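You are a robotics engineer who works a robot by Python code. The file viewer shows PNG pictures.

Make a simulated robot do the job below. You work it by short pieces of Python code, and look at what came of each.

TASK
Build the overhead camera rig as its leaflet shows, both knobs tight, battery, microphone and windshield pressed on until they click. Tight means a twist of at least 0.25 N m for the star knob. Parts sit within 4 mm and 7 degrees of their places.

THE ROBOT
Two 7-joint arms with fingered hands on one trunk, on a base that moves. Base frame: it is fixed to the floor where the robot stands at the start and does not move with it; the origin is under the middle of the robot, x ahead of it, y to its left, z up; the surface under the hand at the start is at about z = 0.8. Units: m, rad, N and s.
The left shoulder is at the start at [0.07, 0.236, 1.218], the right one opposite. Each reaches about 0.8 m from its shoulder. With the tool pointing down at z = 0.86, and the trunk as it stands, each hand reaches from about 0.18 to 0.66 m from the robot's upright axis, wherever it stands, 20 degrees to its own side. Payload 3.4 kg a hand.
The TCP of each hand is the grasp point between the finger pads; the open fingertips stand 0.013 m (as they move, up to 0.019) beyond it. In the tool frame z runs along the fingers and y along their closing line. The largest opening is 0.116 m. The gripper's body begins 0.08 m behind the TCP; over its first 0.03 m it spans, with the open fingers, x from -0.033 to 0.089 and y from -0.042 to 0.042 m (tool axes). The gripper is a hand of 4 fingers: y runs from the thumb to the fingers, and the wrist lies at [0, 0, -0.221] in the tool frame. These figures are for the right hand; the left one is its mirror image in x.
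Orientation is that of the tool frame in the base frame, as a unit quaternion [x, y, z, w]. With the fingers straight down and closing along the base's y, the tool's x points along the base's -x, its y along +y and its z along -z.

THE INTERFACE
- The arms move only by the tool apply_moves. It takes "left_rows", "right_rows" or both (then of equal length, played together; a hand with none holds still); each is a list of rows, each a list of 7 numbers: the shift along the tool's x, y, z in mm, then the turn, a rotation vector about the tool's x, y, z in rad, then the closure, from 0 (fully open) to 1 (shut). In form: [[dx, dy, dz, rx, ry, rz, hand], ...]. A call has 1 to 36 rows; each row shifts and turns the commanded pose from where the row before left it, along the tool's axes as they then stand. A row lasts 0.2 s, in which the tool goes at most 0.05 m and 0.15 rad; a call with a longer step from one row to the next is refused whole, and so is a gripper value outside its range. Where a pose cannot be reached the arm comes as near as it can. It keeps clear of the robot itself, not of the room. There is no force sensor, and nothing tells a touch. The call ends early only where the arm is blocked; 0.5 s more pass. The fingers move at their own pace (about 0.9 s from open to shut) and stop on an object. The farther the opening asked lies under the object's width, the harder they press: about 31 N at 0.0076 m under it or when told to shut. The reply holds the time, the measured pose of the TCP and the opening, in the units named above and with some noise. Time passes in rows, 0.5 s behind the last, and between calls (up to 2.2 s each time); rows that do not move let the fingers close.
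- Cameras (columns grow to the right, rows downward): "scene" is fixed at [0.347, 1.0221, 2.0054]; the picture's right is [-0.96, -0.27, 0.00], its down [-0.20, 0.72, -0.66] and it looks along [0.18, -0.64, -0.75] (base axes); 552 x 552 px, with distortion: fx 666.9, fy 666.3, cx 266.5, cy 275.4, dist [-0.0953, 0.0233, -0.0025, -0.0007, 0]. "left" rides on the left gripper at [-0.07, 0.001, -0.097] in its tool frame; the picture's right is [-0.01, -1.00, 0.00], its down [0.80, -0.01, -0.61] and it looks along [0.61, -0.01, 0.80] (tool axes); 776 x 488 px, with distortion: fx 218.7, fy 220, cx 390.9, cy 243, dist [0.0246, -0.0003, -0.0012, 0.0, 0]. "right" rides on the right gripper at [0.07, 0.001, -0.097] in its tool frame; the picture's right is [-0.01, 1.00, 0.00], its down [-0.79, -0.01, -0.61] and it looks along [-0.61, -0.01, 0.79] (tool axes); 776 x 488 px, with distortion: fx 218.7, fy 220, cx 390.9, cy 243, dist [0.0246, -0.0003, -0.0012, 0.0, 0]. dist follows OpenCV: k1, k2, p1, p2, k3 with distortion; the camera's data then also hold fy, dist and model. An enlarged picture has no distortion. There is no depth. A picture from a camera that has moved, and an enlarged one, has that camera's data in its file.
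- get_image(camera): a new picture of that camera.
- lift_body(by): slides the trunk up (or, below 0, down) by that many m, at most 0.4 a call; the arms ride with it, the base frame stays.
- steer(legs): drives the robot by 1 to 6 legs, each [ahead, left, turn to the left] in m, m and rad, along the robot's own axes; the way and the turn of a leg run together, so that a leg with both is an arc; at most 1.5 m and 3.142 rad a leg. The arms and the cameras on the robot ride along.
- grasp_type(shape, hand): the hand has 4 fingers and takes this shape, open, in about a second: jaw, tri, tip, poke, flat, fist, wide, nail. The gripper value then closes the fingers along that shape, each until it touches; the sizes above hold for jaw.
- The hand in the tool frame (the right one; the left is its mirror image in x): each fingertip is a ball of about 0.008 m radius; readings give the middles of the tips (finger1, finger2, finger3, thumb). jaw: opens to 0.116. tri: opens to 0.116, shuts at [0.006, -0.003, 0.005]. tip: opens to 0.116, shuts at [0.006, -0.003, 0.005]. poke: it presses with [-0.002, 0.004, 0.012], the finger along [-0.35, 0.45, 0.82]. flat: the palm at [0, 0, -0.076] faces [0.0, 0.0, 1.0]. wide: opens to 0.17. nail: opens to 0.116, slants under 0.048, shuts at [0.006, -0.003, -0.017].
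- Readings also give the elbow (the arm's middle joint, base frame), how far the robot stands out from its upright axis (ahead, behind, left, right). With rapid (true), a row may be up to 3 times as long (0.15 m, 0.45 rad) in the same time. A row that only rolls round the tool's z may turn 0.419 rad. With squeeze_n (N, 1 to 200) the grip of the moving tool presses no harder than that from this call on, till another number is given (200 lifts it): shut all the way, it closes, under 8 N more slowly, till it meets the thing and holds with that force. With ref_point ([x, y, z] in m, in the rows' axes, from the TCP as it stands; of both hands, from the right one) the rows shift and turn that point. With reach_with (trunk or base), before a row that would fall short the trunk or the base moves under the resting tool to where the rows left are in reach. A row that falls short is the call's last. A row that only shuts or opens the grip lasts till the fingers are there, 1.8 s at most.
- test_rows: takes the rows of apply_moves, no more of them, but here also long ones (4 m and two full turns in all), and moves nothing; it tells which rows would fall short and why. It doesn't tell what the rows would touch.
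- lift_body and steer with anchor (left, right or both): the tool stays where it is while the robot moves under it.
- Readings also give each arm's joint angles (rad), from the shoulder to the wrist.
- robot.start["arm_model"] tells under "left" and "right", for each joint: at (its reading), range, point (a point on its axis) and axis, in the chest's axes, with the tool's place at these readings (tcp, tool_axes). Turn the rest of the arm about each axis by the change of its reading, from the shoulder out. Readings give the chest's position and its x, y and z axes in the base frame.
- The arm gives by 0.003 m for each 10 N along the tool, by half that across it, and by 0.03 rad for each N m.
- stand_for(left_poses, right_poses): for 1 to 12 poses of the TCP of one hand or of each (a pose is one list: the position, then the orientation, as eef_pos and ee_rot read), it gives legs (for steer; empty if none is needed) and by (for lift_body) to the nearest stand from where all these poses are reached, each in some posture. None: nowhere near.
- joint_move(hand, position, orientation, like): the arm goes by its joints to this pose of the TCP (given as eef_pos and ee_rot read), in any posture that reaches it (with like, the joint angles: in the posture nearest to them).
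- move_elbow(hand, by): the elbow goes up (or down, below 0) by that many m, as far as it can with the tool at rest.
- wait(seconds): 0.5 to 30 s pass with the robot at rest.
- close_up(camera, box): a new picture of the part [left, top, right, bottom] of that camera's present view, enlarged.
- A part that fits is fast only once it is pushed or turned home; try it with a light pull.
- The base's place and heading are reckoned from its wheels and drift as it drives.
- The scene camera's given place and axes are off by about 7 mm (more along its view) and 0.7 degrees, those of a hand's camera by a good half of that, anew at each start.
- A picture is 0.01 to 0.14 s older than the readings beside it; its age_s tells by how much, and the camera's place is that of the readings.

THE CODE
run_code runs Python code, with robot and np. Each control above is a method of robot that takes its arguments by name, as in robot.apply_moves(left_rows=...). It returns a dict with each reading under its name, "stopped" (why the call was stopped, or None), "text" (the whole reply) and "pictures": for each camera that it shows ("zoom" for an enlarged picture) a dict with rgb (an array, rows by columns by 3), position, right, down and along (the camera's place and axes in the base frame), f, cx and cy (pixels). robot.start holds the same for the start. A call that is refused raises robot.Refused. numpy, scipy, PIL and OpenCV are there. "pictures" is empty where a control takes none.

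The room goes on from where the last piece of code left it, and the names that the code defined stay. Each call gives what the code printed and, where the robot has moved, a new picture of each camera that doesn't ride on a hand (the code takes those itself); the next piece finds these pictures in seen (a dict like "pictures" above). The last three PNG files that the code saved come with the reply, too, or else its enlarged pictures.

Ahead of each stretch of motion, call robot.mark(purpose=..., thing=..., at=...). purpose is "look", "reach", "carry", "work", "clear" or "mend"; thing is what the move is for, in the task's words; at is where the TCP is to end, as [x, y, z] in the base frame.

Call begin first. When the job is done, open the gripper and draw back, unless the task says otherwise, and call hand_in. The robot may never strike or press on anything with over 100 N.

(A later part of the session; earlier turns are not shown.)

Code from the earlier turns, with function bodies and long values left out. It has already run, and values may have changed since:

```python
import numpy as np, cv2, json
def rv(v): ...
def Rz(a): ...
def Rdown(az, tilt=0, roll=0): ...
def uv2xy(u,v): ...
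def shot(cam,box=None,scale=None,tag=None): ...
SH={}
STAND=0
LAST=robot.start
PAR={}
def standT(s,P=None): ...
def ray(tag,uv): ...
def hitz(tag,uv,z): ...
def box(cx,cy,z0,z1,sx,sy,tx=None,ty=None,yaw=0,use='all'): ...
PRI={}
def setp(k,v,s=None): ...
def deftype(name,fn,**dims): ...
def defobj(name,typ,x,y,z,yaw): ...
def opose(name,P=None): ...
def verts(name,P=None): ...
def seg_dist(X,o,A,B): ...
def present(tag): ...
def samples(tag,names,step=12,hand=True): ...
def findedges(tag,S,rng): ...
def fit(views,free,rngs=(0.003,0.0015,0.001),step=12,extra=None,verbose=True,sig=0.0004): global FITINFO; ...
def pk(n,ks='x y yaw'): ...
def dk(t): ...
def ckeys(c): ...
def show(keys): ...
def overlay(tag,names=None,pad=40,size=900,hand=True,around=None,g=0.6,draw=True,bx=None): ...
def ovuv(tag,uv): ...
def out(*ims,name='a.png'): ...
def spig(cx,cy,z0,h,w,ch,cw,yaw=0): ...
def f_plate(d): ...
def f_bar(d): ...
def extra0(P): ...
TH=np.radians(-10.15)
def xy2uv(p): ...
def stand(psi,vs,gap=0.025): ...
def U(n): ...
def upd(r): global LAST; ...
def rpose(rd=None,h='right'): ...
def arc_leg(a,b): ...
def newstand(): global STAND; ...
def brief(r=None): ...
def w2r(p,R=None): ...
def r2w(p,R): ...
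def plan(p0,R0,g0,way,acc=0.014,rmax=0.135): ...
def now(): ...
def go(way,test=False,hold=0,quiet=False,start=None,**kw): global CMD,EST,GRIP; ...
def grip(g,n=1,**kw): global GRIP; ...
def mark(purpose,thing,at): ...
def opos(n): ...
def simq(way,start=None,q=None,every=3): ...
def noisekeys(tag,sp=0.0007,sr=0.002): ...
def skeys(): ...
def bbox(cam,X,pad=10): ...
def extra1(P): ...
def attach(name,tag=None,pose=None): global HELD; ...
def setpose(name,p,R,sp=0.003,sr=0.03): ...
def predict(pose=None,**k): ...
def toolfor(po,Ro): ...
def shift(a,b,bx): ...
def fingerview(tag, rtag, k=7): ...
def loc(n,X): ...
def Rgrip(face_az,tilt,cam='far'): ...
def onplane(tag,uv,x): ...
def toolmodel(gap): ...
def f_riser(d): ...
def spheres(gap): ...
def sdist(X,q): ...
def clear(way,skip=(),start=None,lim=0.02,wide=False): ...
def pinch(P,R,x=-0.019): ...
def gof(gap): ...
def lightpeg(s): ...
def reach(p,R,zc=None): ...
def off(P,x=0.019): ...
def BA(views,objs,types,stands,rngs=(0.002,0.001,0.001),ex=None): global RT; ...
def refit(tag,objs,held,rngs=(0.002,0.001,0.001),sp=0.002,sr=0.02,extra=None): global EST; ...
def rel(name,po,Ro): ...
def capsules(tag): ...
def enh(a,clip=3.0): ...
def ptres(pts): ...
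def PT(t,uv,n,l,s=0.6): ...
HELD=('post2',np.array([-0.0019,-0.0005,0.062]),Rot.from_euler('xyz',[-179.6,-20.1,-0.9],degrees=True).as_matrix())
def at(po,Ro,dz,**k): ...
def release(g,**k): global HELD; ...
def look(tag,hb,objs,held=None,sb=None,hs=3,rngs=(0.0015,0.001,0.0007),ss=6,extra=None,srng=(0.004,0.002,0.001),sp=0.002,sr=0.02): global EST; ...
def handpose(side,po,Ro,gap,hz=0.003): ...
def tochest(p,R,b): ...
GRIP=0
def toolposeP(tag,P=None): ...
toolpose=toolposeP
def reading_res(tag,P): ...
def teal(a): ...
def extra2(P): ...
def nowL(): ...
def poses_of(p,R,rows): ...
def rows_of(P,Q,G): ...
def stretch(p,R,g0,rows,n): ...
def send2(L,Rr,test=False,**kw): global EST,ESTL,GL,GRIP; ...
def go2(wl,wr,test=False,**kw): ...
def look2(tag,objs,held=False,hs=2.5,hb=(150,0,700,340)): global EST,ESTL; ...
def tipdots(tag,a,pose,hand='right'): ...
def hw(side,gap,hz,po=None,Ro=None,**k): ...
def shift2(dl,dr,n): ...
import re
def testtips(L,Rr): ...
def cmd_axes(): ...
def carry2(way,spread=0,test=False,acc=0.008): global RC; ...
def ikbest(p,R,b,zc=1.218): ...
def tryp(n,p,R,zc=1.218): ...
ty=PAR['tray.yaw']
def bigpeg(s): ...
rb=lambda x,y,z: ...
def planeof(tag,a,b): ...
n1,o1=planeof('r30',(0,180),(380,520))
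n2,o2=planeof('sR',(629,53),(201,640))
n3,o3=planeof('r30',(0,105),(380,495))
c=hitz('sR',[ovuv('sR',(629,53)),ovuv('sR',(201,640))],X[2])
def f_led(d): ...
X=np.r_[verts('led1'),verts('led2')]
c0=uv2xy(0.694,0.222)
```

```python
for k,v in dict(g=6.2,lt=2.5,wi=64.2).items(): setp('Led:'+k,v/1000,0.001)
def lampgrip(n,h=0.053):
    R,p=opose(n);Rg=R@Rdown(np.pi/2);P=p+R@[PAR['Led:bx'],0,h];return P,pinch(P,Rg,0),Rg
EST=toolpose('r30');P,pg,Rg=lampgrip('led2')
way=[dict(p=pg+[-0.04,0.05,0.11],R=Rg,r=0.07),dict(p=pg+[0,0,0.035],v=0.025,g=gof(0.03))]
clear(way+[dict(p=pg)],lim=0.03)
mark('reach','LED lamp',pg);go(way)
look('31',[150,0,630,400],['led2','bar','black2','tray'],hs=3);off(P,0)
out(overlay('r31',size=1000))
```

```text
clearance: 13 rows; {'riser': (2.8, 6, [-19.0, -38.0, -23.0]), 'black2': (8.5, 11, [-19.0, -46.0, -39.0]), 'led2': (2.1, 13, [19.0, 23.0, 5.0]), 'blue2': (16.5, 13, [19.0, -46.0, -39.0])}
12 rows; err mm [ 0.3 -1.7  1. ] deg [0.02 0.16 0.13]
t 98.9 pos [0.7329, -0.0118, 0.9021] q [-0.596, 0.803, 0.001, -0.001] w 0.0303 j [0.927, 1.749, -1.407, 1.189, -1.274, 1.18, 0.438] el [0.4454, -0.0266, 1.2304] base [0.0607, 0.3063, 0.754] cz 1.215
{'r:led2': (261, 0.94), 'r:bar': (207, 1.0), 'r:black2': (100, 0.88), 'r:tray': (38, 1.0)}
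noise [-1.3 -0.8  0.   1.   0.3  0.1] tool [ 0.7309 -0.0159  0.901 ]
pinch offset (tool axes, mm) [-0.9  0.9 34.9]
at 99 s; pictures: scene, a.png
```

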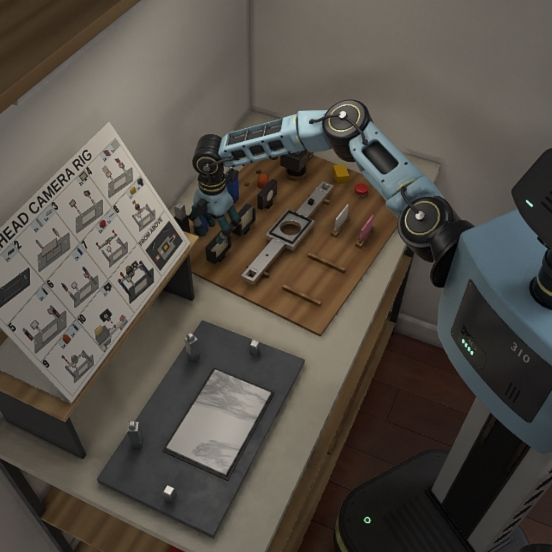

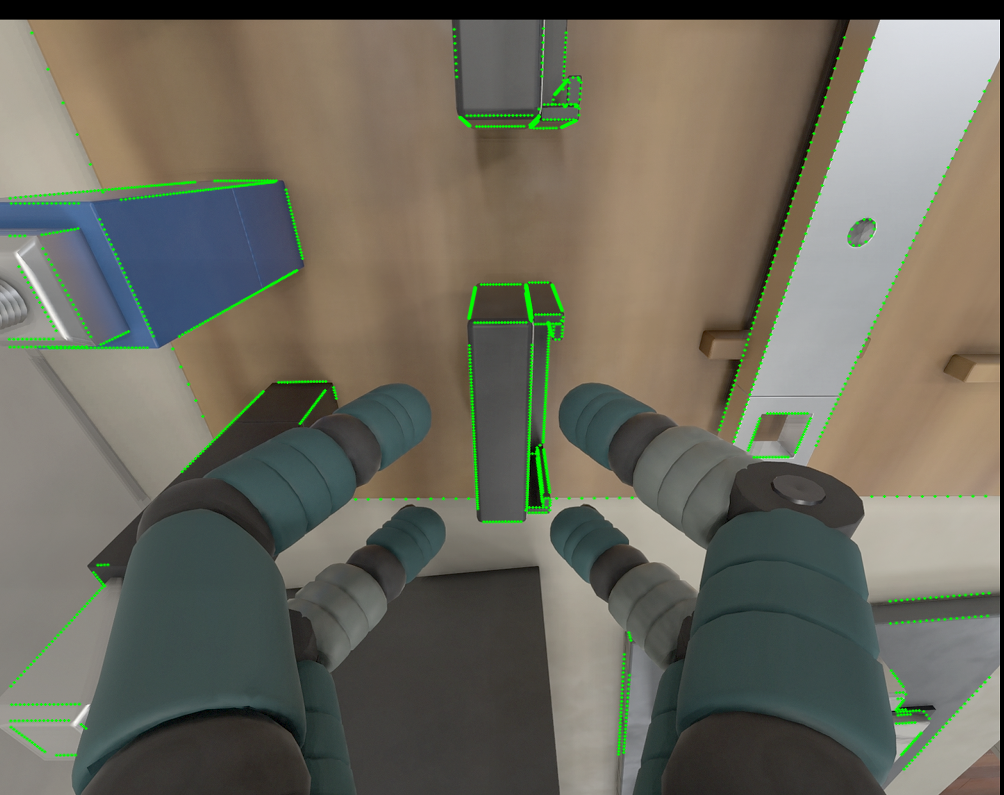

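```python
s6=open('lib6.py').read();i=s6.index('def clear');j=s6.index('def pinch')
exec(s6[i:j].rstrip()+"\n    return best\n")
def safe(way,ok=(),m=0.006,**k):
    b=clear(way,**k);bad={n:v for n,v in b.items() if v[0]<m and n not in ok}
    rows=go(way,test=True) if False else plan(*now(),GRIP,way)[0]
    t=robot.test_rows(right_rows=rows[:36])['text']
    if bad or 'every row' not in t: raise Exception(str(bad)+t[:400])
def gos(way,ok=(),m=0.006,**k): safe(way,ok,m);return go(way,**k)
gos([dict(p=pg+[0,0,0.022],R=Rg,v=0.012,r=0.004),dict(p=pg,v=0.012)],ok=['led2'])
look('32',[200,0,600,380],['led2','bar','black2','tray','blue2'],hs=2.5);off(P,0)
E=EST;grip(gof(0.006),squeeze_n=25);EST=E;attach('led2',pose=E)
pl,yl=lightpeg(1);top=pl+[0,0,PAR['Post:h']];hov=at(top,Rz(yl),0.021,v=0.015)
way=[dict(p=E[0]+[0,0,0.035],v=0.018,r=0.012),dict(p=[0.64,0.03,0.96],r=0.06),dict(p=[0.625,0.3,0.99],R=Rdown(yl+np.pi/2-0.1),r=0.12),dict(p=hov['p']+[-0.04,-0.015,0.015],R=hov['R'],r=0.03),hov]
clear(way,lim=0.03);clear([dict(p=hov['p']-[0,0,0.021])],start=(hov['p'],hov['R']),lim=0.03)
out(overlay('r32',size=500))
```

```text
clearance: 4 rows; {'black2': (6.8, 1, [-19.0, -46.0, -39.0]), 'led2': (2.1, 4, [19.0, 23.0, 5.0]), 'blue2': (16.5, 4, [19.0, -46.0, -39.0])}
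4 rows; err mm [-1.7  0.1 -0.2] deg [0.   0.   0.13]
t 100.3 pos [0.7308, -0.01, 0.8659] q [-0.596, 0.803, 0.0, 0.0] w 0.0303 j [0.887, 1.693, -1.464, 1.147, -1.232, 1.089, 0.422] el [0.4522, -0.0201, 1.2217] base [0.0607, 0.3063, 0.754] cz 1.215
{'r:led2': (233, 0.98), 'r:bar': (113, 0.98), 'r:black2': (22, 1.0), 'r:tray': (20, 0.9), 'r:blue2': (61, 1.0)}
noise [-0.8 -1.7 -0.8 -0.2  0.   0.8] tool [ 0.73   -0.0139  0.866 ]
pinch offset (tool axes, mm) [ 0.8 -0.5 -0.1]
w 0.0154 tips [[0.0185, 0.014, 0.004], [-0.0186, 0.0148, 0.0041], [-0.0183, -0.0134, 0.0034], [0.0191, -0.0124, 0.0024]] pos [0.731, -0.0091, 0.8655]
in hand: p [ 0.8  4.4 57.9] rot [180.   0. -90.]
clearance: 21 rows; {'held-tray': (4.4, 1, ''), 'blue2': (22.6, 1, [19.0, -39.0, -36.0]), 'black2': (12.3, 2, [-19.0, -39.0, -36.0]), 'held-post2': (9.2, 21, ''), 'riser': (5.5, 21, [19.0, -39.0, -36.0])}
clearance: 2 rows; {'held-post2': (-0.1, 2, ''), 'riser': (4.6, 1, [19.0, -39.0, -36.0])}
at 102 s; pictures: scene, a.png
```

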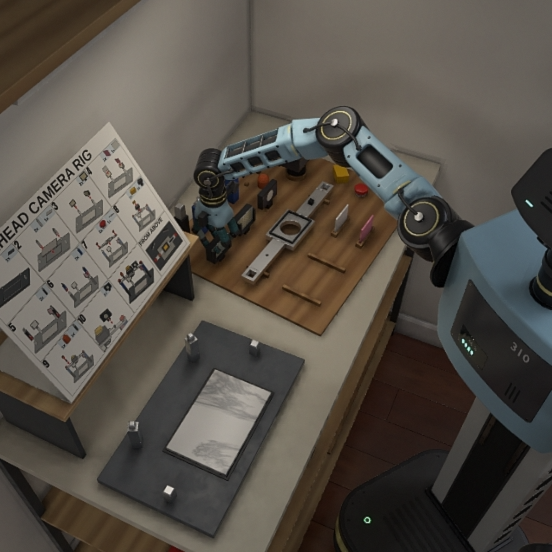

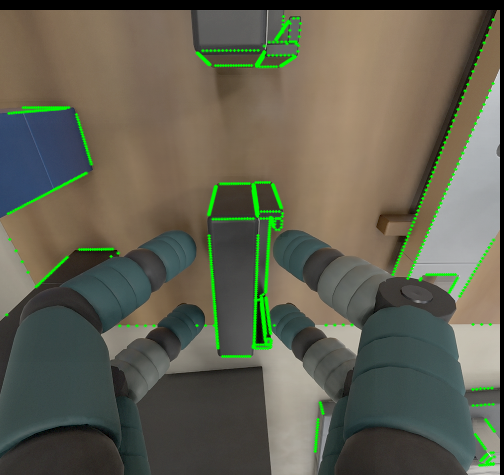

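```python
u_=Rz(TH)@[1,0,0];mark('carry','LED lamp',hov['p']-[0,0,0.021])
way=[dict(p=E[0]+[0,0,0.035],v=0.018,r=0.012),dict(p=[0.64,0.03,0.96],r=0.06),dict(p=[0.625,0.3,0.99],R=Rdown(yl+np.pi/2-0.1),r=0.12),dict(p=hov['p']-0.018*u_+[0,0,0.003],R=hov['R'],v=0.03)]
gos(way,ok=['held-tray']);predict()
look('33',[0,0,640,420],['plate','tile','post2'],'led2',bbox('scene',np.r_[verts('led2'),[top]],14),hs=3)
rel('led2',top,Rz(yl));X=np.r_[verts('led2'),[top-[0,0,0.01]]]
out(overlay('r33',size=1100),enh(overlay('s33',['led2','post2'],size=600,around=X,pad=20)))
```

```text
clearance: 21 rows; {'held-tray': (4.3, 1, ''), 'black2': (12.4, 2, [-19.0, -39.0, -36.0]), 'held-post2': (11.4, 21, '')}
21 rows; err mm [-1.2 -0.6  1.9] deg [ 0.19 -0.18 -0.06]
t 107.7 pos [0.7157, 0.5133, 0.9696] q [0.795, -0.606, 0.0, -0.002] w 0.0153 j [1.344, 0.513, -1.138, 0.815, -1.936, 1.655, 0.728] el [0.5256, 0.2693, 1.1758] base [0.0607, 0.3063, 0.754] cz 1.2211
fit n 885 inl 0.97 med 0.32
led2.x=711.22(0.13); led2.y=506.80(0.21); led2.z=912.84(0.24); led2.yaw=14.95(0.10); led2.rx=-0.47(0.21); led2.ry=-0.77(0.15)
in hand: p [ 1.5  4.4 56.6] rot [179.4   0.5 -89.7]
{'r:plate': (280, 0.98), 'r:tile': (148, 1.0), 'r:post2': (63, 0.81), 'r:led2': (255, 0.96), 's:led2': (139, 0.99)}
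noise [-1.9 -1.1 -0.6  0.4  0.2  0.5] tool [0.715  0.5094 0.9694]
led2 vs place: mm [-18.31   2.63  27.06] deg [-0.47 -0.77 -0.36]
at 108 s; pictures: scene, a.png
```

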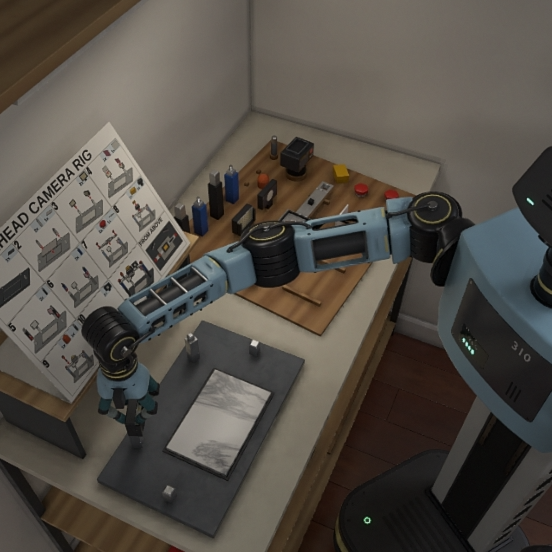

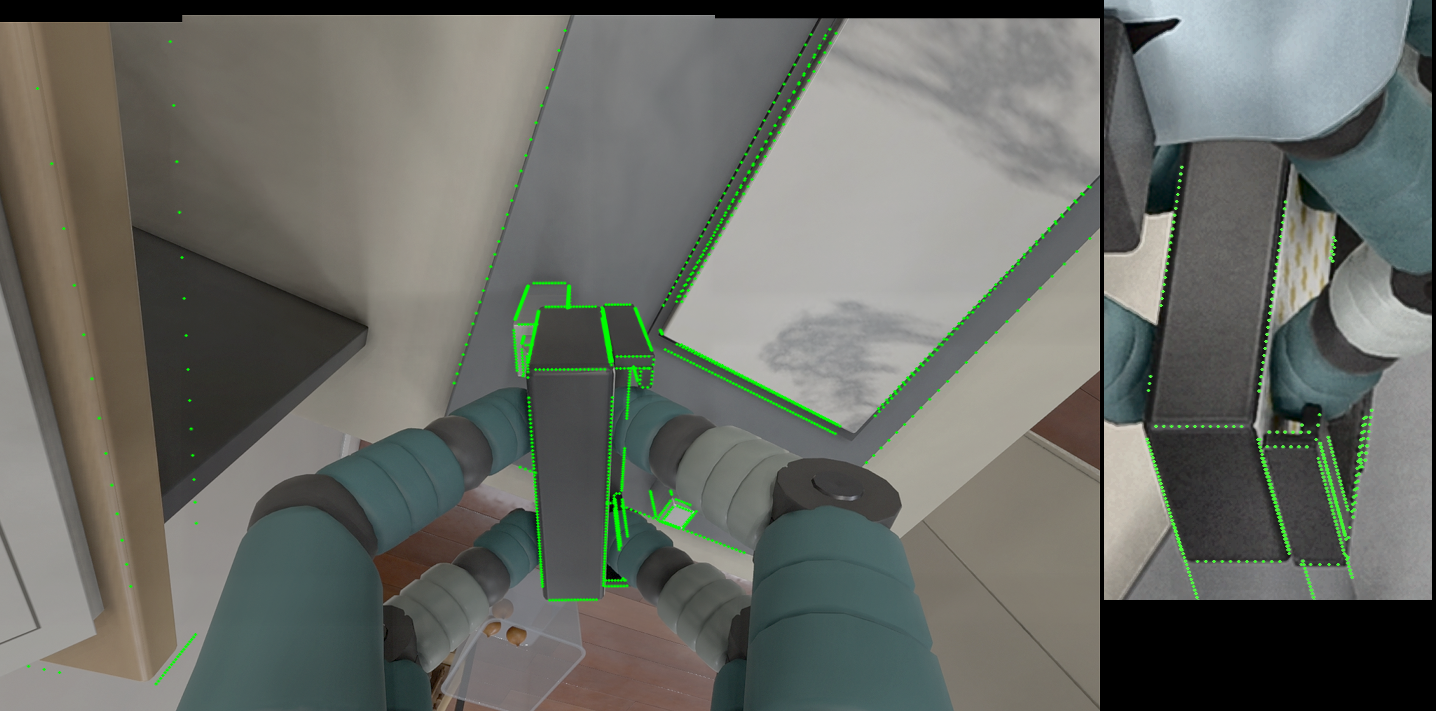

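```python
def edge_uz(obs):
    A=[];B=[]
    for tag,pts in obs:
        for q in pts:
            o,D=ray(tag,ovuv(tag,q));o=Rz(-TH)@o;D=Rz(-TH)@D[0];n=np.array([D[2],-D[0]]);n/=np.linalg.norm(n);A.append(n);B.append(n@o[[0,2]])
    x=np.linalg.lstsq(np.array(A),np.array(B),rcond=None)[0];return x,np.round(1000*(np.array(A)@x-B),1)
print('top',edge_uz([('r33',[(38,22),(150,680)]),('r30',[(0,180),(200,359)]),('sR',[(629,53),(201,640)])]))
print('bot',edge_uz([('r33',[(108,22),(177,648)]),('r30',[(0,105),(200,310)])]))
```

```text
top (array([0.695 , 0.9969]), array([ 0.3,  0.9,  0.1, -0.6,  1.4, -2.1]))
bot (array([0.696 , 0.9869]), array([-0. ,  0. , -0.3,  0.3]))
at 108 s; pictures: none, as the robot has not moved
```

```python
c0=uv2xy(0.6955,0.222);defobj('riser','Riser',c0[0],c0[1],0.999,TH);setp('Riser:t',0.013)
gos([at(top,Rz(yl),0.023,v=0.008,r=0.003),at(top,Rz(yl),0.018,v=0.004)],m=0.004);predict()
look('34',[200,0,600,380],['plate','tile','post2'],'led2',bbox('scene',np.r_[verts('led2'),[top]],14),hs=3)
rel('led2',top,Rz(yl));X=np.r_[verts('led2'),[top-[0,0,0.04]]]
out(overlay('r34',size=600),enh(overlay('s34',['led2','post2'],size=600,around=X,pad=20)))
```

```text
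clearance: 4 rows; {'held-post2': (6.6, 4, ''), 'riser': (5.1, 4, [19.0, -39.0, -36.0])}
4 rows; err mm [ 0.7  0.1 -1.5] deg [-0.07  0.03  0.15]
t 109.0 pos [0.7358, 0.5111, 0.9588] q [0.798, -0.603, -0.007, 0.001] w 0.0153 j [1.375, 0.431, -1.147, 0.588, -1.939, 1.607, 0.588] el [0.5184, 0.2924, 1.1832] base [0.0607, 0.3063, 0.754] cz 1.2211
fit n 807 inl 0.98 med 0.33
led2.x=729.91(0.14); led2.y=503.64(0.21); led2.z=903.15(0.25); led2.yaw=15.60(0.10); led2.rx=-0.23(0.21); led2.ry=-0.00(0.15)
in hand: p [ 1.7  4.4 56.2] rot [179.4   0.5 -89.8]
{'r:plate': (278, 0.97), 'r:tile': (134, 1.0), 'r:post2': (5, 0.8), 'r:led2': (252, 0.98), 's:led2': (138, 0.99)}
noise [-0.1 -0.7 -0.8  0.8 -0.2 -0.4] tool [0.7343 0.5062 0.9593]
led2 vs place: mm [ 0.38 -0.53 17.37] deg [-0.23 -0.    0.29]
at 109 s; pictures: scene, a.png
```

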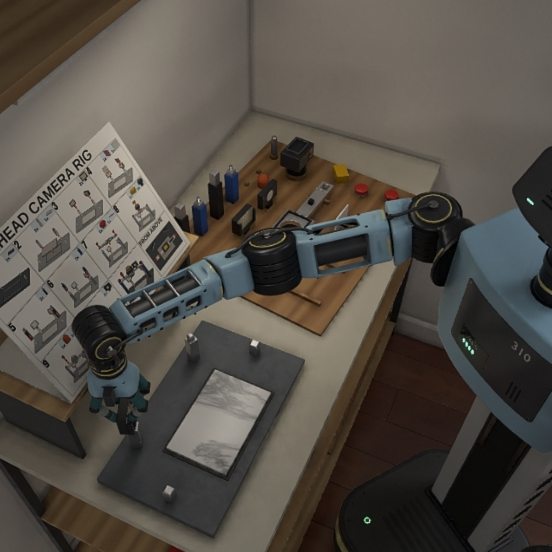

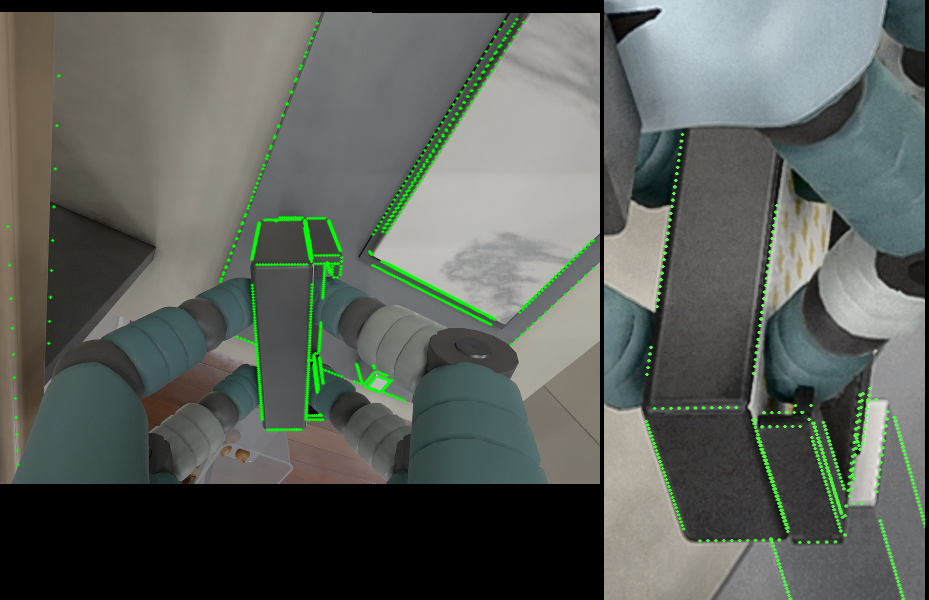

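```python
gos([at(top,Rz(yl),0.015,v=0.003,r=0.001),at(top,Rz(yl),0.009,v=0.003,r=0),at(top,Rz(yl),-0.0005,v=0.005)],ok=['held-post2'],m=0.004);predict()
look('35',[200,0,600,380],['plate','tile'],'led2',bbox('scene',np.r_[verts('led2'),[top]],14),hs=2.5,srng=(0.003,0.002,0.001),rngs=(0.002,0.001,0.0007))
rel('led2',top,Rz(yl));X=np.r_[verts('led2'),[top-[0,0,0.04]]]
out(overlay('r35',size=400),enh(overlay('s35',['led2','post2'],size=400,around=X,pad=20)))
```

```text
clearance: 5 rows; {'held-post2': (-0.1, 5, ''), 'riser': (5.0, 1, [19.0, -39.0, -36.0])}
5 rows; err mm [-0.1 -1.   0.8] deg [-0.08  0.05  0.23]
t 110.2 pos [0.7349, 0.5102, 0.9422] q [0.798, -0.603, -0.007, 0.001] w 0.0154 j [1.351, 0.424, -1.152, 0.574, -1.939, 1.574, 0.583] el [0.5164, 0.2932, 1.1748] base [0.0607, 0.3063, 0.754] cz 1.2211
fit n 712 inl 0.99 med 0.33
led2.x=729.36(0.14); led2.y=503.40(0.21); led2.z=886.77(0.25); led2.yaw=15.50(0.11); led2.rx=-0.01(0.21); led2.ry=0.24(0.16)
in hand: p [ 1.6  4.5 56. ] rot [179.6   0.3 -89.7]
{'r:plate': (246, 1.0), 'r:tile': (124, 1.0), 'r:led2': (208, 0.97), 's:led2': (134, 0.99)}
noise [-0.4  0.7  0.6  0.3  0.   0.6] tool [0.734  0.5058 0.9427]
led2 vs place: mm [-0.17 -0.77  0.99] deg [-0.01  0.24  0.2 ]
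at 110 s; pictures: scene, a.png
```

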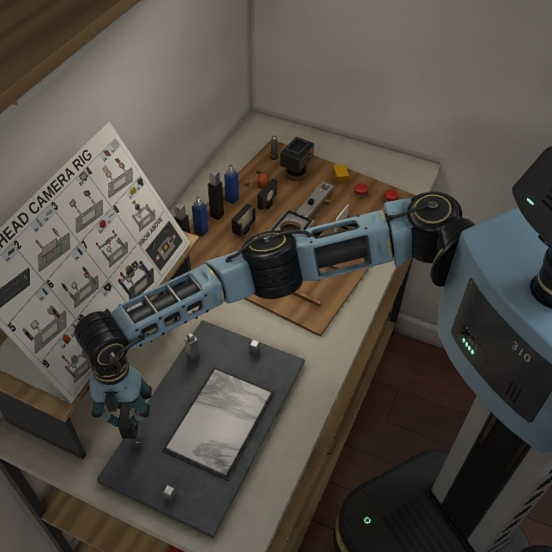

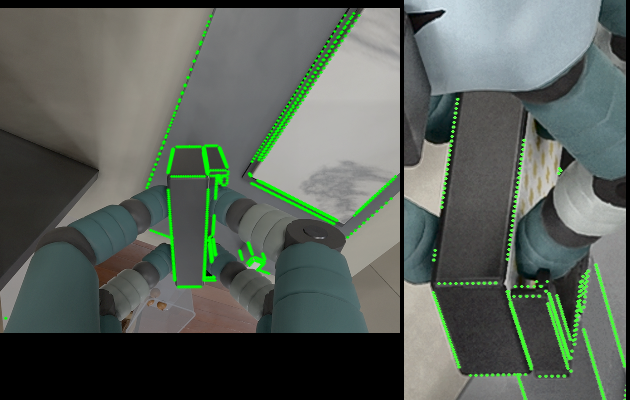

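```python
setp('Post:h',0.0699);E=EST;mark('clear','LED lamp',E[0]+[-0.02,0,0.04]);release(gof(0.027));EST=E
P,pg,Rg=lampgrip('led1');ty_=E[1][:,1]
way=[dict(p=E[0]+0.002*ty_+[0,0,0.03],v=0.012,r=0.008),dict(p=[0.64,0.40,0.99],r=0.06),dict(p=[0.62,0.0,0.97],R=Rg,r=0.1,g=gof(0.03)),dict(p=pg+[0,0,0.06],r=0.03),dict(p=pg+[0,0,0.03],v=0.02)]
mark('reach','LED lamp',pg);gos(way,ok=['led2'],m=0.003)
look('36',[150,0,630,400],['led1','bar','black1','tray','blue2'],hs=2.5);off(P,0)
gos([dict(p=pg+[0,0,0.02],R=Rg,v=0.012,r=0.004),dict(p=pg,v=0.012)],ok=['led1'],m=0.004)
look('37',[200,0,600,380],['led1','bar','black1','tray','blue2'],hs=2.5);off(P,0)
out(overlay('r37',size=500))
```

```text
w 0.026 tips [[0.019, 0.0191, 0.0035], [-0.0193, 0.0188, 0.0043], [-0.019, -0.0199, 0.004], [0.0185, -0.0182, 0.0039]] pos [0.7336, 0.5099, 0.9412]
clearance: 23 rows; {'led2': (0.6, 1, [-19.0, 22.0, 5.0]), 'riser': (1.5, 2, [19.0, -45.0, -38.0]), 'black1': (6.6, 23, [19.0, -46.0, -39.0]), 'led1': (17.1, 23, [-19.0, 23.0, 5.0])}
Traceback (most recent call last):
  File "code83", line 5, in <module>
    mark('reach','LED lamp',pg);gos(way,ok=['led2'],m=0.003)
                                ~~~^^^^^^^^^^^^^^^^^^^^^^^^^
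  File "code78", line 9, in gos
    def gos(way,ok=(),m=0.006,**k): safe(way,ok,m);return go(way,**k)
                                    ~~~~^^^^^^^^^^
  File "code78", line 8, in safe
    if bad or 'every row' not in t: raise Exception(str(bad)+t[:400])
                                    ^^^^^^^^^^^^^^^^^^^^^^^^^^^^^^^^^
Exception: {'riser': (np.float64(0.0014888173282137825), 2, [19.0, -45.0, -38.0])}every row is in reach
right fingertips at the last pose, as now bent (base frame): [[0.672, -0.127, 0.887], [0.683, -0.091, 0.887], [0.72, -0.103, 0.887], [0.708, -0.139, 0.887]]
at 111 s; pictures: scene
```

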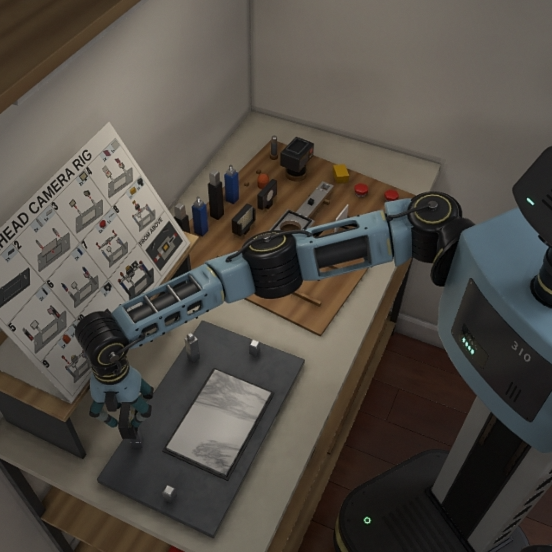

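```python
Rl=E[1]@rv([0.09,0,0])
way=[dict(p=E[0]+0.0012*ty_+[0,0,0.008],R=Rl,v=0.006,r=0.003),dict(p=E[0]+0.002*ty_+[0,0,0.03],v=0.012,r=0.008),dict(p=[0.64,0.40,0.99],r=0.06),dict(p=[0.62,0.0,0.97],R=Rg,r=0.1,g=gof(0.03)),dict(p=pg+[0,0,0.06],r=0.03),dict(p=pg+[0,0,0.03],v=0.02)]
gos(way,ok=['led2'],m=0.003)
look('36',[150,0,630,400],['led1','bar','black1','tray','blue2'],hs=2.5);off(P,0)
gos([dict(p=pg+[0,0,0.02],R=Rg,v=0.012,r=0.004),dict(p=pg,v=0.012)],ok=['led1'],m=0.004)
look('37',[200,0,600,380],['led1','bar','black1','tray','blue2'],hs=2.5);off(P,0)
out(overlay('r37',size=500))
```

```text
clearance: 24 rows; {'led2': (0.6, 1, [-19.0, 22.0, 5.0]), 'riser': (3.2, 1, [19.0, -45.0, -38.0]), 'black1': (6.6, 24, [19.0, -46.0, -39.0]), 'led1': (17.1, 24, [19.0, -23.0, 5.0])}
24 rows; err mm [-5.1  1.3 -6.4] deg [ 0.34  0.11 -0.23]
t 117.3 pos [0.6951, -0.1138, 0.8898] q [-0.593, 0.805, 0.003, 0.001] w 0.0278 j [1.035, 1.836, -1.702, 1.033, -1.073, 1.108, 0.122] el [0.4235, -0.0386, 1.2395] base [0.0607, 0.3063, 0.754] cz 1.217
{'r:led1': (243, 0.98), 'r:bar': (317, 1.0), 'r:black1': (137, 0.99), 'r:tray': (42, 1.0), 'r:blue2': (15, 1.0)}
noise [-0.9 -1.3 -0.1 -0.   1.1  0.1] tool [ 0.6933 -0.1182  0.8907]
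pinch offset (tool axes, mm) [ 0.2 -4.7 24.6]
clearance: 3 rows; {'black1': (11.0, 1, [19.0, -40.0, -50.0]), 'led1': (2.1, 3, [-19.0, 23.0, 5.0])}
3 rows; err mm [-0.6 -1.3 -0.4] deg [-0.07  0.09  0.18]
t 118.4 pos [0.6997, -0.1164, 0.8658] q [-0.596, 0.803, 0.0, -0.001] w 0.0278 j [1.026, 1.758, -1.778, 0.949, -1.0, 1.056, 0.075] el [0.4397, -0.0314, 1.2236] base [0.0607, 0.3063, 0.754] cz 1.217
{'r:led1': (230, 0.94), 'r:bar': (229, 1.0), 'r:black1': (67, 1.0), 'r:tray': (31, 1.0), 'r:blue2': (15, 1.0)}
noise [-0.6 -0.7 -0.9  0.4  0.1 -0.6] tool [ 0.6985 -0.1196  0.8658]
pinch offset (tool axes, mm) [ 0.3  0.8 -0.4]
at 118 s; pictures: scene, a.png
```

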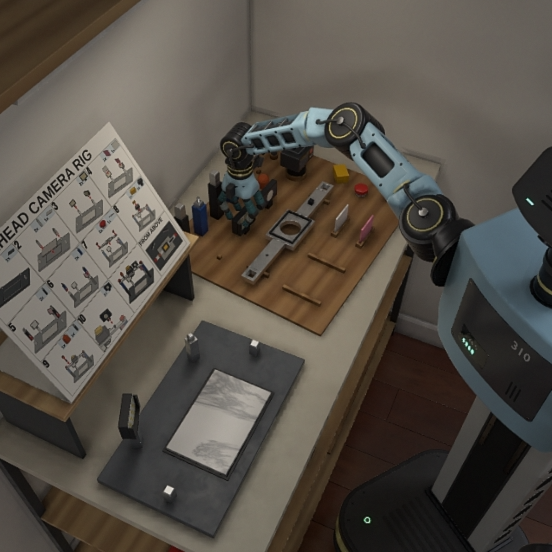

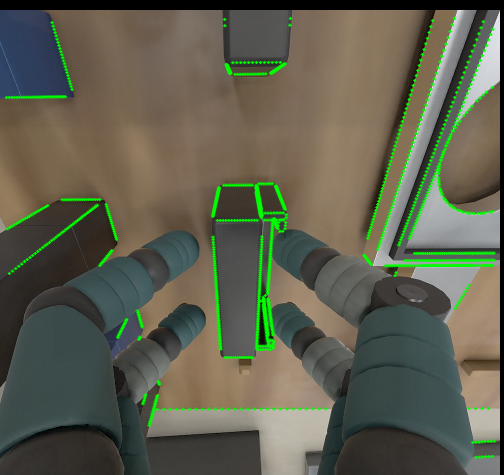

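```python
def fixrows(rows,p0,R0):
    """remove the drift that an error of the start's orientation gives over a long way"""
    P,Q=poses_of(p0,R0,rows)
    if len(rows)>36 or np.linalg.norm(P[-1]-P[0])<0.12: return rows
    t=robot.test_rows(right_rows=rows)['text']
    if 'every row' not in t: return rows
    X=np.array(json.loads(re.search(r'fingertips[^:]*: (\[\[.*?\]\])',t).group(1))).mean(0);Rs,ts=standT(STAND)
    e=Rs@X+ts-Q[-1]@np.mean(LAST['right_fingertips'],0)-P[-1];s=np.r_[0,np.cumsum(np.linalg.norm(np.diff(P,axis=0),axis=1))];print('drift fix',np.round(e*1000,1))
    if np.linalg.norm(e)>0.015: return rows
    return rows_of(P-e*(s/s[-1])[:,None],Q,[r[6] for r in rows])
s3=open('lib3.py').read();i=s3.index('def go(');j=s3.index('def grip')
exec(s3[i:j].replace("rows,Ps=plan(p0,R0,GRIP,way);","rows,Ps=plan(p0,R0,GRIP,way);rows=fixrows(rows,p0,R0);"))
E=EST;grip(gof(0.006),squeeze_n=25);EST=E;attach('led1',pose=E);HELD=(HELD[0],HELD[1]*[1,0,1]+[0,0.0045,-0.001],HELD[2])
pr_,yr=lightpeg(-1);top=pr_+[0,0,PAR['Post:h']];hov=at(top,Rz(yr),0.02,v=0.012);mark('carry','LED lamp',hov['p']-[0,0,0.02])
way=[dict(p=E[0]+[0,0,0.035],v=0.018,r=0.012),dict(p=[0.63,-0.03,0.96],r=0.06),dict(p=[0.63,0.22,0.985],R=hov['R'],r=0.06),dict(p=hov['p']-0.02*u_+[0,0,0.008],v=0.025,r=0.012),hov]
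gos(way,ok=['held-tray'],m=0.004);predict()
look('38',[200,0,600,380],['plate','tile','post1'],'led1',bbox('scene',np.r_[verts('led1'),[top]],14),hs=3,rngs=(0.002,0.001,0.0007))
rel('led1',top,Rz(yr));X=np.r_[verts('led1'),[top-[0,0,0.04]]]
out(overlay('r38',size=600),enh(overlay('s38',['led1','post1'],size=600,around=X,pad=20)))
```

```text
w 0.0178 tips [[0.019, 0.0142, 0.0039], [-0.0189, 0.0133, 0.0037], [-0.0194, -0.0144, 0.0032], [0.0189, -0.0136, 0.0031]] pos [0.6996, -0.116, 0.8655]
in hand: p [ 0.1  5.7 57.7] rot [-179.8    0.   -89.9]
clearance: 18 rows; {'held-tray': (5.3, 1, ''), 'black1': (11.5, 2, [19.0, -37.0, -41.0]), 'held-post1': (9.7, 18, ''), 'riser': (6.1, 18, [-19.0, -39.0, -36.0])}
drift fix [-0.5 -1.4  2.1]
18 rows; err mm [-1.1  1.  -0.6] deg [-0.11  0.12 -0.08]
t 123.7 pos [0.6943, 0.2868, 0.9623] q [-0.458, 0.889, -0.001, -0.003] w 0.0179 j [0.993, 1.351, -1.009, 1.632, -1.691, 1.576, 1.62] el [0.5052, 0.0457, 1.1863] base [0.0607, 0.3063, 0.754] cz 1.2188
fit n 795 inl 0.95 med 0.31
led1.x=689.74(0.11); led1.y=284.24(0.17); led1.z=905.92(0.20); led1.yaw=-36.16(0.10); led1.rx=-0.73(0.17); led1.ry=0.11(0.16)
in hand: p [ 0.8  3.9 57.1] rot [179.7   0.3 -89.4]
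{'r:plate': (199, 0.98), 'r:tile': (158, 0.89), 'r:post1': (5, 0.6), 'r:led1': (256, 0.95), 's:led1': (177, 0.94)}
noise [-2.   0.8  1.5 -0.   0.2 -0.6] tool [0.6936 0.2829 0.963 ]
led1 vs place: mm [-0.18  0.63 19.67] deg [-0.73  0.11 -0.49]
at 124 s; pictures: scene, a.png
```

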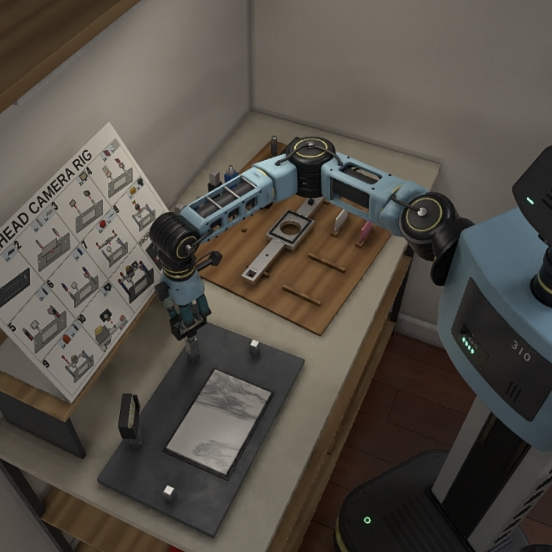

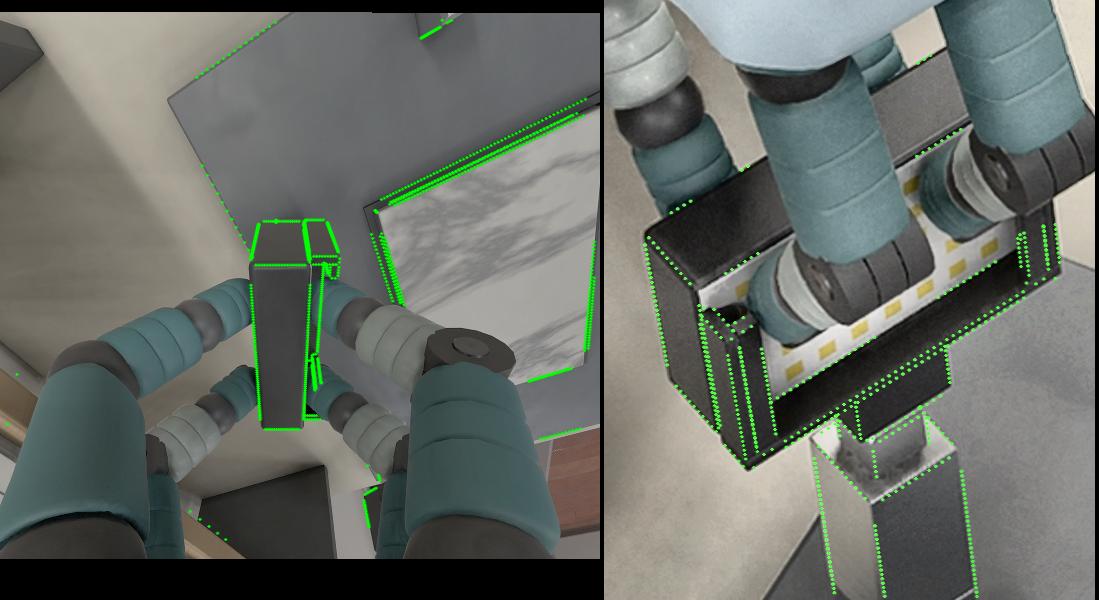

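```python
gos([at(top,Rz(yr),0.016,v=0.003,r=0.001),at(top,Rz(yr),0.009,v=0.003,r=0),at(top,Rz(yr),-0.0005,v=0.005)],ok=['held-post1'],m=0.004);predict()
look('39',[200,0,600,380],['plate','tile'],'led1',bbox('scene',np.r_[verts('led1'),[top]],14),hs=2.5,srng=(0.003,0.002,0.001),rngs=(0.002,0.001,0.0007))
rel('led1',top,Rz(yr))
shot('right',[350,130,470,215],6,'r39z')
for i in range(6): setp(f'nr39z.{i}',PAR[f'nr39.{i}'],0.001)
out(overlay('r39z',['led1'],size=900,bx=[100,0,650,510],g=0.45),overlay('r39z',[],size=900,bx=[100,0,650,510],g=0.45))
```

```text
clearance: 6 rows; {'held-post1': (-0.0, 6, ''), 'riser': (5.5, 2, [-19.0, -39.0, -36.0])}
6 rows; err mm [-1.  -0.4  0.6] deg [ 0.52 -0.23 -0.01]
t 125.3 pos [0.6942, 0.2858, 0.9434] q [-0.462, 0.887, 0.007, 0.005] w 0.0179 j [0.951, 1.361, -1.023, 1.63, -1.688, 1.499, 1.6] el [0.5017, 0.0437, 1.1847] base [0.0607, 0.3063, 0.754] cz 1.2189
fit n 641 inl 0.95 med 0.34
led1.x=690.40(0.12); led1.y=284.19(0.17); led1.z=886.55(0.20); led1.yaw=-35.75(0.11); led1.rx=0.55(0.18); led1.ry=-0.07(0.16)
in hand: p [ 0.5  4.  57.3] rot [179.7   0.2 -89.3]
{'r:plate': (147, 0.99), 'r:tile': (100, 0.87), 'r:led1': (214, 0.97), 's:led1': (180, 0.94)}
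noise [-1.6  0.8  0.2  0.3  0.3  0.7] tool [0.6939 0.2814 0.9438]
led1 vs place: mm [0.48 0.58 0.3 ] deg [ 0.55 -0.07 -0.08]
at 125 s; pictures: scene, a.png
```

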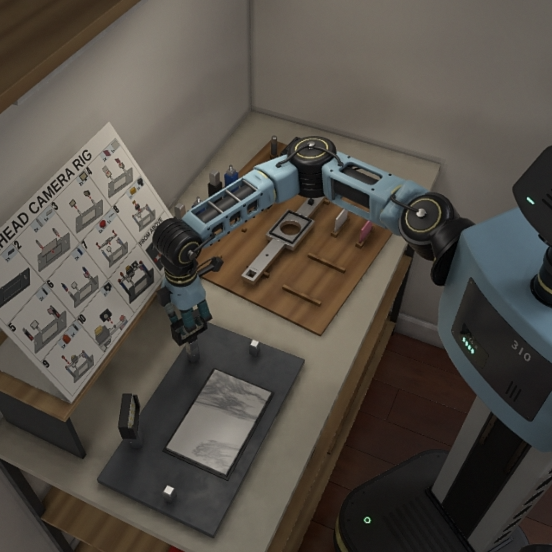

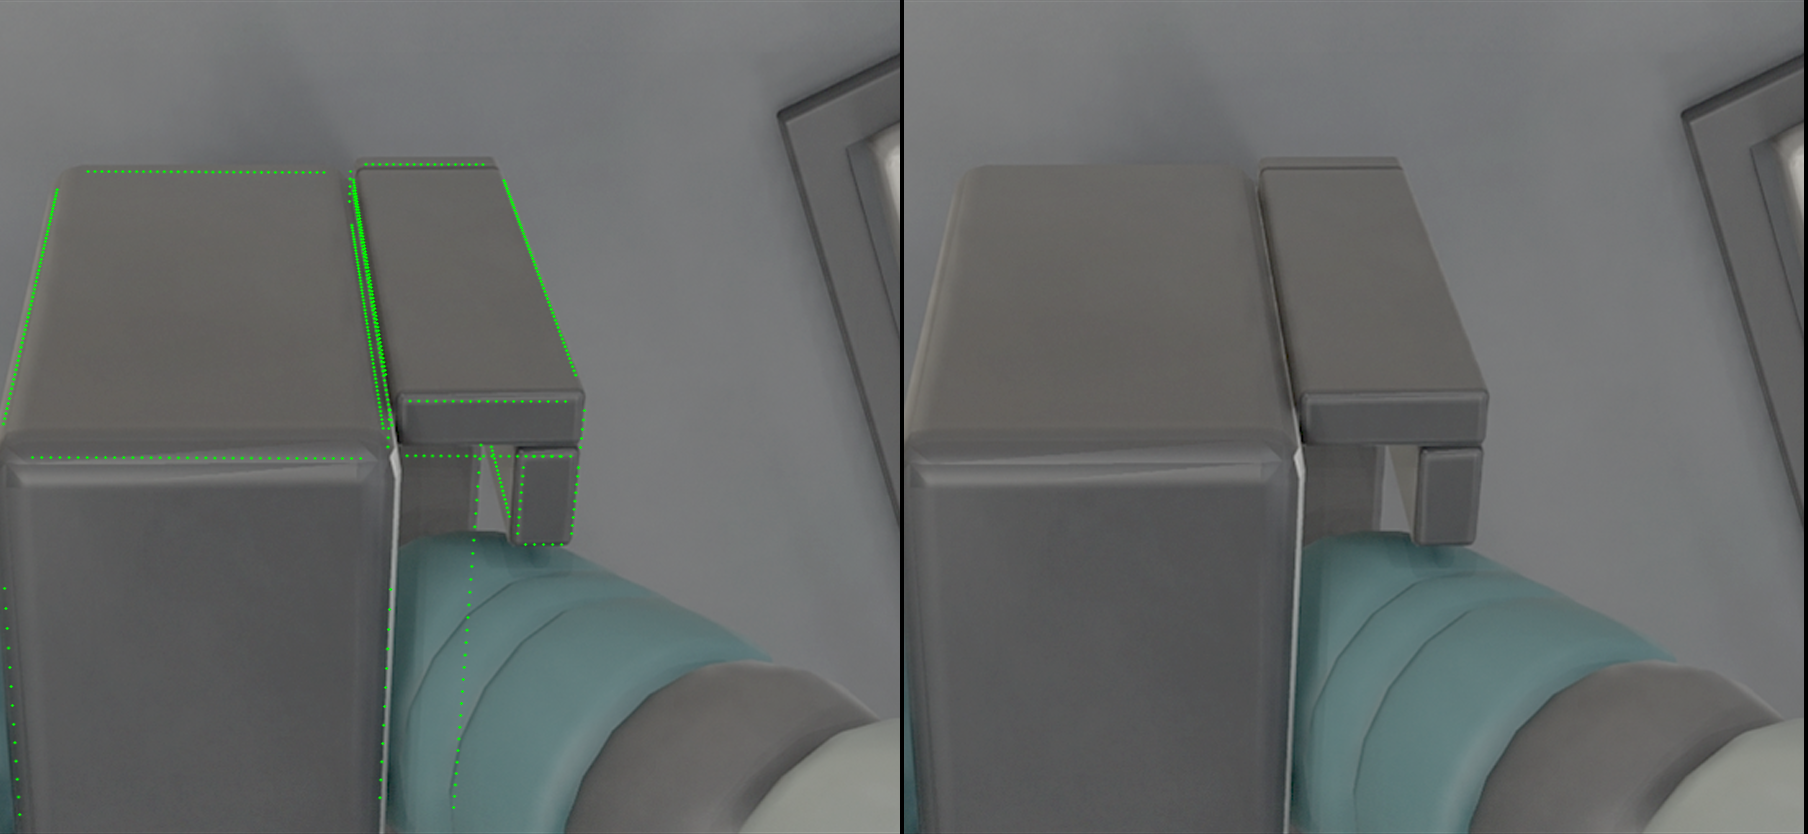

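```python
for k,v in dict(g=5.7,lt=3.05,wi=64.8,wo=69.8).items(): setp('Led:'+k,v/1000,0.001)
def leave_lamp(E):
    t=E[1][:,1];return [dict(p=E[0]+0.0012*t+[0,0,0.008],R=E[1]@rv([0.09,0,0]),v=0.006,r=0.003),dict(p=E[0]+0.002*t+[0,0,0.03],v=0.012,r=0.008)]
def sheetgrip(n,dz=0.007):
    R,p=opose(n);Rg=R@Rdown(np.pi/2);P=p+R@[0,0,PAR['Sheet:h']-dz];return P,pinch(P,Rg,0),Rg
E=EST;mark('clear','LED lamp',E[0]+[-0.02,0,0.04]);release(gof(0.027));EST=E
P,pg,Rg=sheetgrip('gel')
way=leave_lamp(E)+[dict(p=[0.62,0.2,0.985],r=0.05),dict(p=[0.52,-0.12,0.94],R=Rg,r=0.12,g=gof(0.02)),dict(p=pg+[0.005,0,0.045],r=0.02),dict(p=pg+[0,0,0.022],v=0.015)]
simq(way,every=4)
mark('reach','pink filter',pg);gos(way,ok=['led1','gel'],m=0.003)
look('40',[150,0,630,400],['gel','dif','tray','bar'],hs=3);off(P,0)
out(overlay('r40',size=700))
```

```text
w 0.0269 tips [[0.0183, 0.0211, 0.005], [-0.0192, 0.0207, 0.0043], [-0.019, -0.0209, 0.0051], [0.0186, -0.0205, 0.0036]] pos [0.6942, 0.2859, 0.9434]
4 [0.687 0.276 0.975] [ 1.    1.39 -1.    1.73 -1.75  1.59  1.67] el [0.5  0.04 1.19] 0.0
8 [0.608 0.16  0.979] [ 0.92  1.98 -1.14  2.14 -1.53  1.28  1.54] el [ 0.4  -0.05  1.28] 0.0
12 [0.561 0.011 0.958] [ 0.98  2.39 -1.5   2.12 -1.39  1.05  0.88] el [ 0.3  -0.07  1.32] 0.0
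16 [ 0.491 -0.125  0.932] [ 0.81  2.53 -1.81  1.9  -1.04  0.79  0.11] el [ 0.28 -0.06  1.36] 0.0
20 [ 0.396 -0.172  0.896] [ 0.67  2.52 -2.14  1.88 -0.62  0.5  -0.43] el [ 0.29 -0.05  1.37] 0.0
21 [ 0.394 -0.172  0.884] [ 0.69  2.49 -2.17  1.87 -0.62  0.47 -0.43] el [ 0.29 -0.05  1.37] 0.0
clearance: 21 rows; {'led1': (1.7, 1, [19.0, 22.0, 5.0]), 'riser': (3.2, 1, [-19.0, -45.0, -38.0]), 'gel': (13.5, 21, [19.0, -18.0, 5.0])}
drift fix [-1.  -1.1 -2. ]
21 rows; err mm [-0.7  0.2  0.7] deg [ 0.18 -0.44 -0.02]
t 131.3 pos [0.3957, -0.168, 0.8849] q [-0.594, 0.805, -0.001, 0.004] w 0.0184 j [0.679, 2.496, -2.176, 1.873, -0.576, 0.461, -0.482] el [0.2902, -0.0487, 1.3664] base [0.0607, 0.3063, 0.754] cz 1.2184
{'r:gel': (147, 0.99), 'r:dif': (98, 0.89), 'r:tray': (61, 0.98), 'r:bar': (245, 0.98)}
noise [-1.7  0.  -0.   0.3  0.3  0.8] tool [ 0.3939 -0.1704  0.8846]
pinch offset (tool axes, mm) [ 1.7 -0.2 22.4]
at 131 s; pictures: scene, a.png
```

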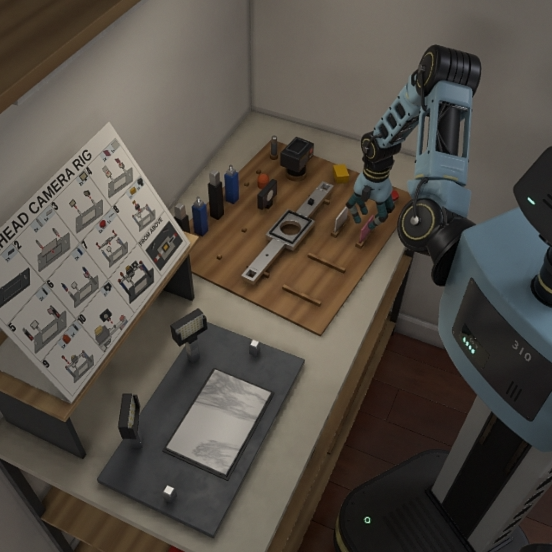

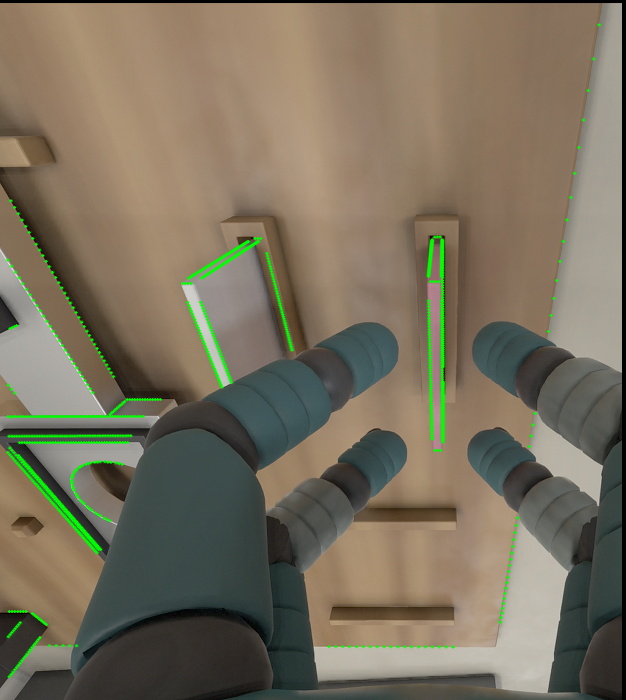

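```python
gos([dict(p=pg+[0,0,0.012],R=Rg,v=0.008,r=0.003),dict(p=pg,v=0.008,g=gof(0.016))],ok=['gel'],m=0.004)
look('41',[250,60,550,330],['gel','dif','tray'],hs=3);off(P,0)
E=EST;grip(1.0,squeeze_n=12);EST=E;attach('gel',pose=E)
pr_,yr=lightpeg(-1);mark('carry','pink filter',pr_+[-0.005,0.004,0.14])
go([dict(p=E[0]+[0,0,0.035],v=0.012)]);predict();print(LAST['right_fingertips'])
look('42',[250,60,550,330],['dif','tray','bar'],'gel',bbox('scene',verts('gel'),14),hs=4,rngs=(0.002,0.001,0.0007))
out(overlay('r42',['gel'],size=700,pad=60),enh(overlay('s42',['gel'],size=700,around=verts('gel'),pad=40)))
```

```text
clearance: 3 rows; {'gel': (5.6, 3, [19.0, 16.0, 5.0])}
3 rows; err mm [-1.2 -2.4 -0.9] deg [0.02 0.16 0.14]
t 132.3 pos [0.3953, -0.1706, 0.8613] q [-0.595, 0.804, 0.001, -0.001] w 0.0154 j [0.719, 2.426, -2.225, 1.831, -0.576, 0.424, -0.475] el [0.3007, -0.0568, 1.351] base [0.0607, 0.3063, 0.754] cz 1.2184
{'r:gel': (153, 1.0), 'r:dif': (47, 0.89), 'r:tray': (20, 1.0)}
noise [-1.4 -2.9 -2.7 -0.5 -0.1  2.3] tool [ 0.3933 -0.1727  0.8634]
pinch offset (tool axes, mm) [-0.7 -0.3  1.2]
w 0.0001 tips [[0.0194, 0.0085, 0.005], [-0.0188, 0.0068, 0.0055], [-0.0191, -0.0083, 0.0043], [0.0187, -0.0056, 0.0038]] pos [0.3957, -0.1706, 0.8608]
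in hand: p [-0.7 -0.3 53.8] rot [-180.    0.  -90.]
4 rows; err mm [ 0.8 -0.8 -1.3] deg [-0.02  0.07  0.17]
t 135.0 pos [0.3968, -0.1696, 0.8971] q [-0.595, 0.804, 0.0, -0.001] w 0.0001 j [0.606, 2.503, -2.145, 1.881, -0.485, 0.478, -0.545] el [0.2973, -0.0385, 1.3761] base [0.0607, 0.3063, 0.754] cz 1.2166
[[0.0187, 0.0079, 0.0038], [-0.0188, 0.0068, 0.0055], [-0.0191, -0.0083, 0.0043], [0.0187, -0.0056, 0.0038]]
fit n 361 inl 0.93 med 0.22
gel.x=395.05(0.12); gel.y=-172.01(0.31); gel.z=845.53(0.26); gel.yaw=-19.22(0.13); gel.rx=-0.44(0.36); gel.ry=-0.58(0.17)
in hand: p [-0.6 -0.5 51.8] rot [179.9   0.8 -88.1]
{'r:dif': (142, 0.8), 'r:tray': (23, 1.0), 'r:gel': (146, 1.0), 's:gel': (50, 1.0)}
noise [-0.2 -0.8 -0.9  1.   0.9  0.4] tool [ 0.3945 -0.1723  0.8973]
at 135 s; pictures: scene, a.png
```

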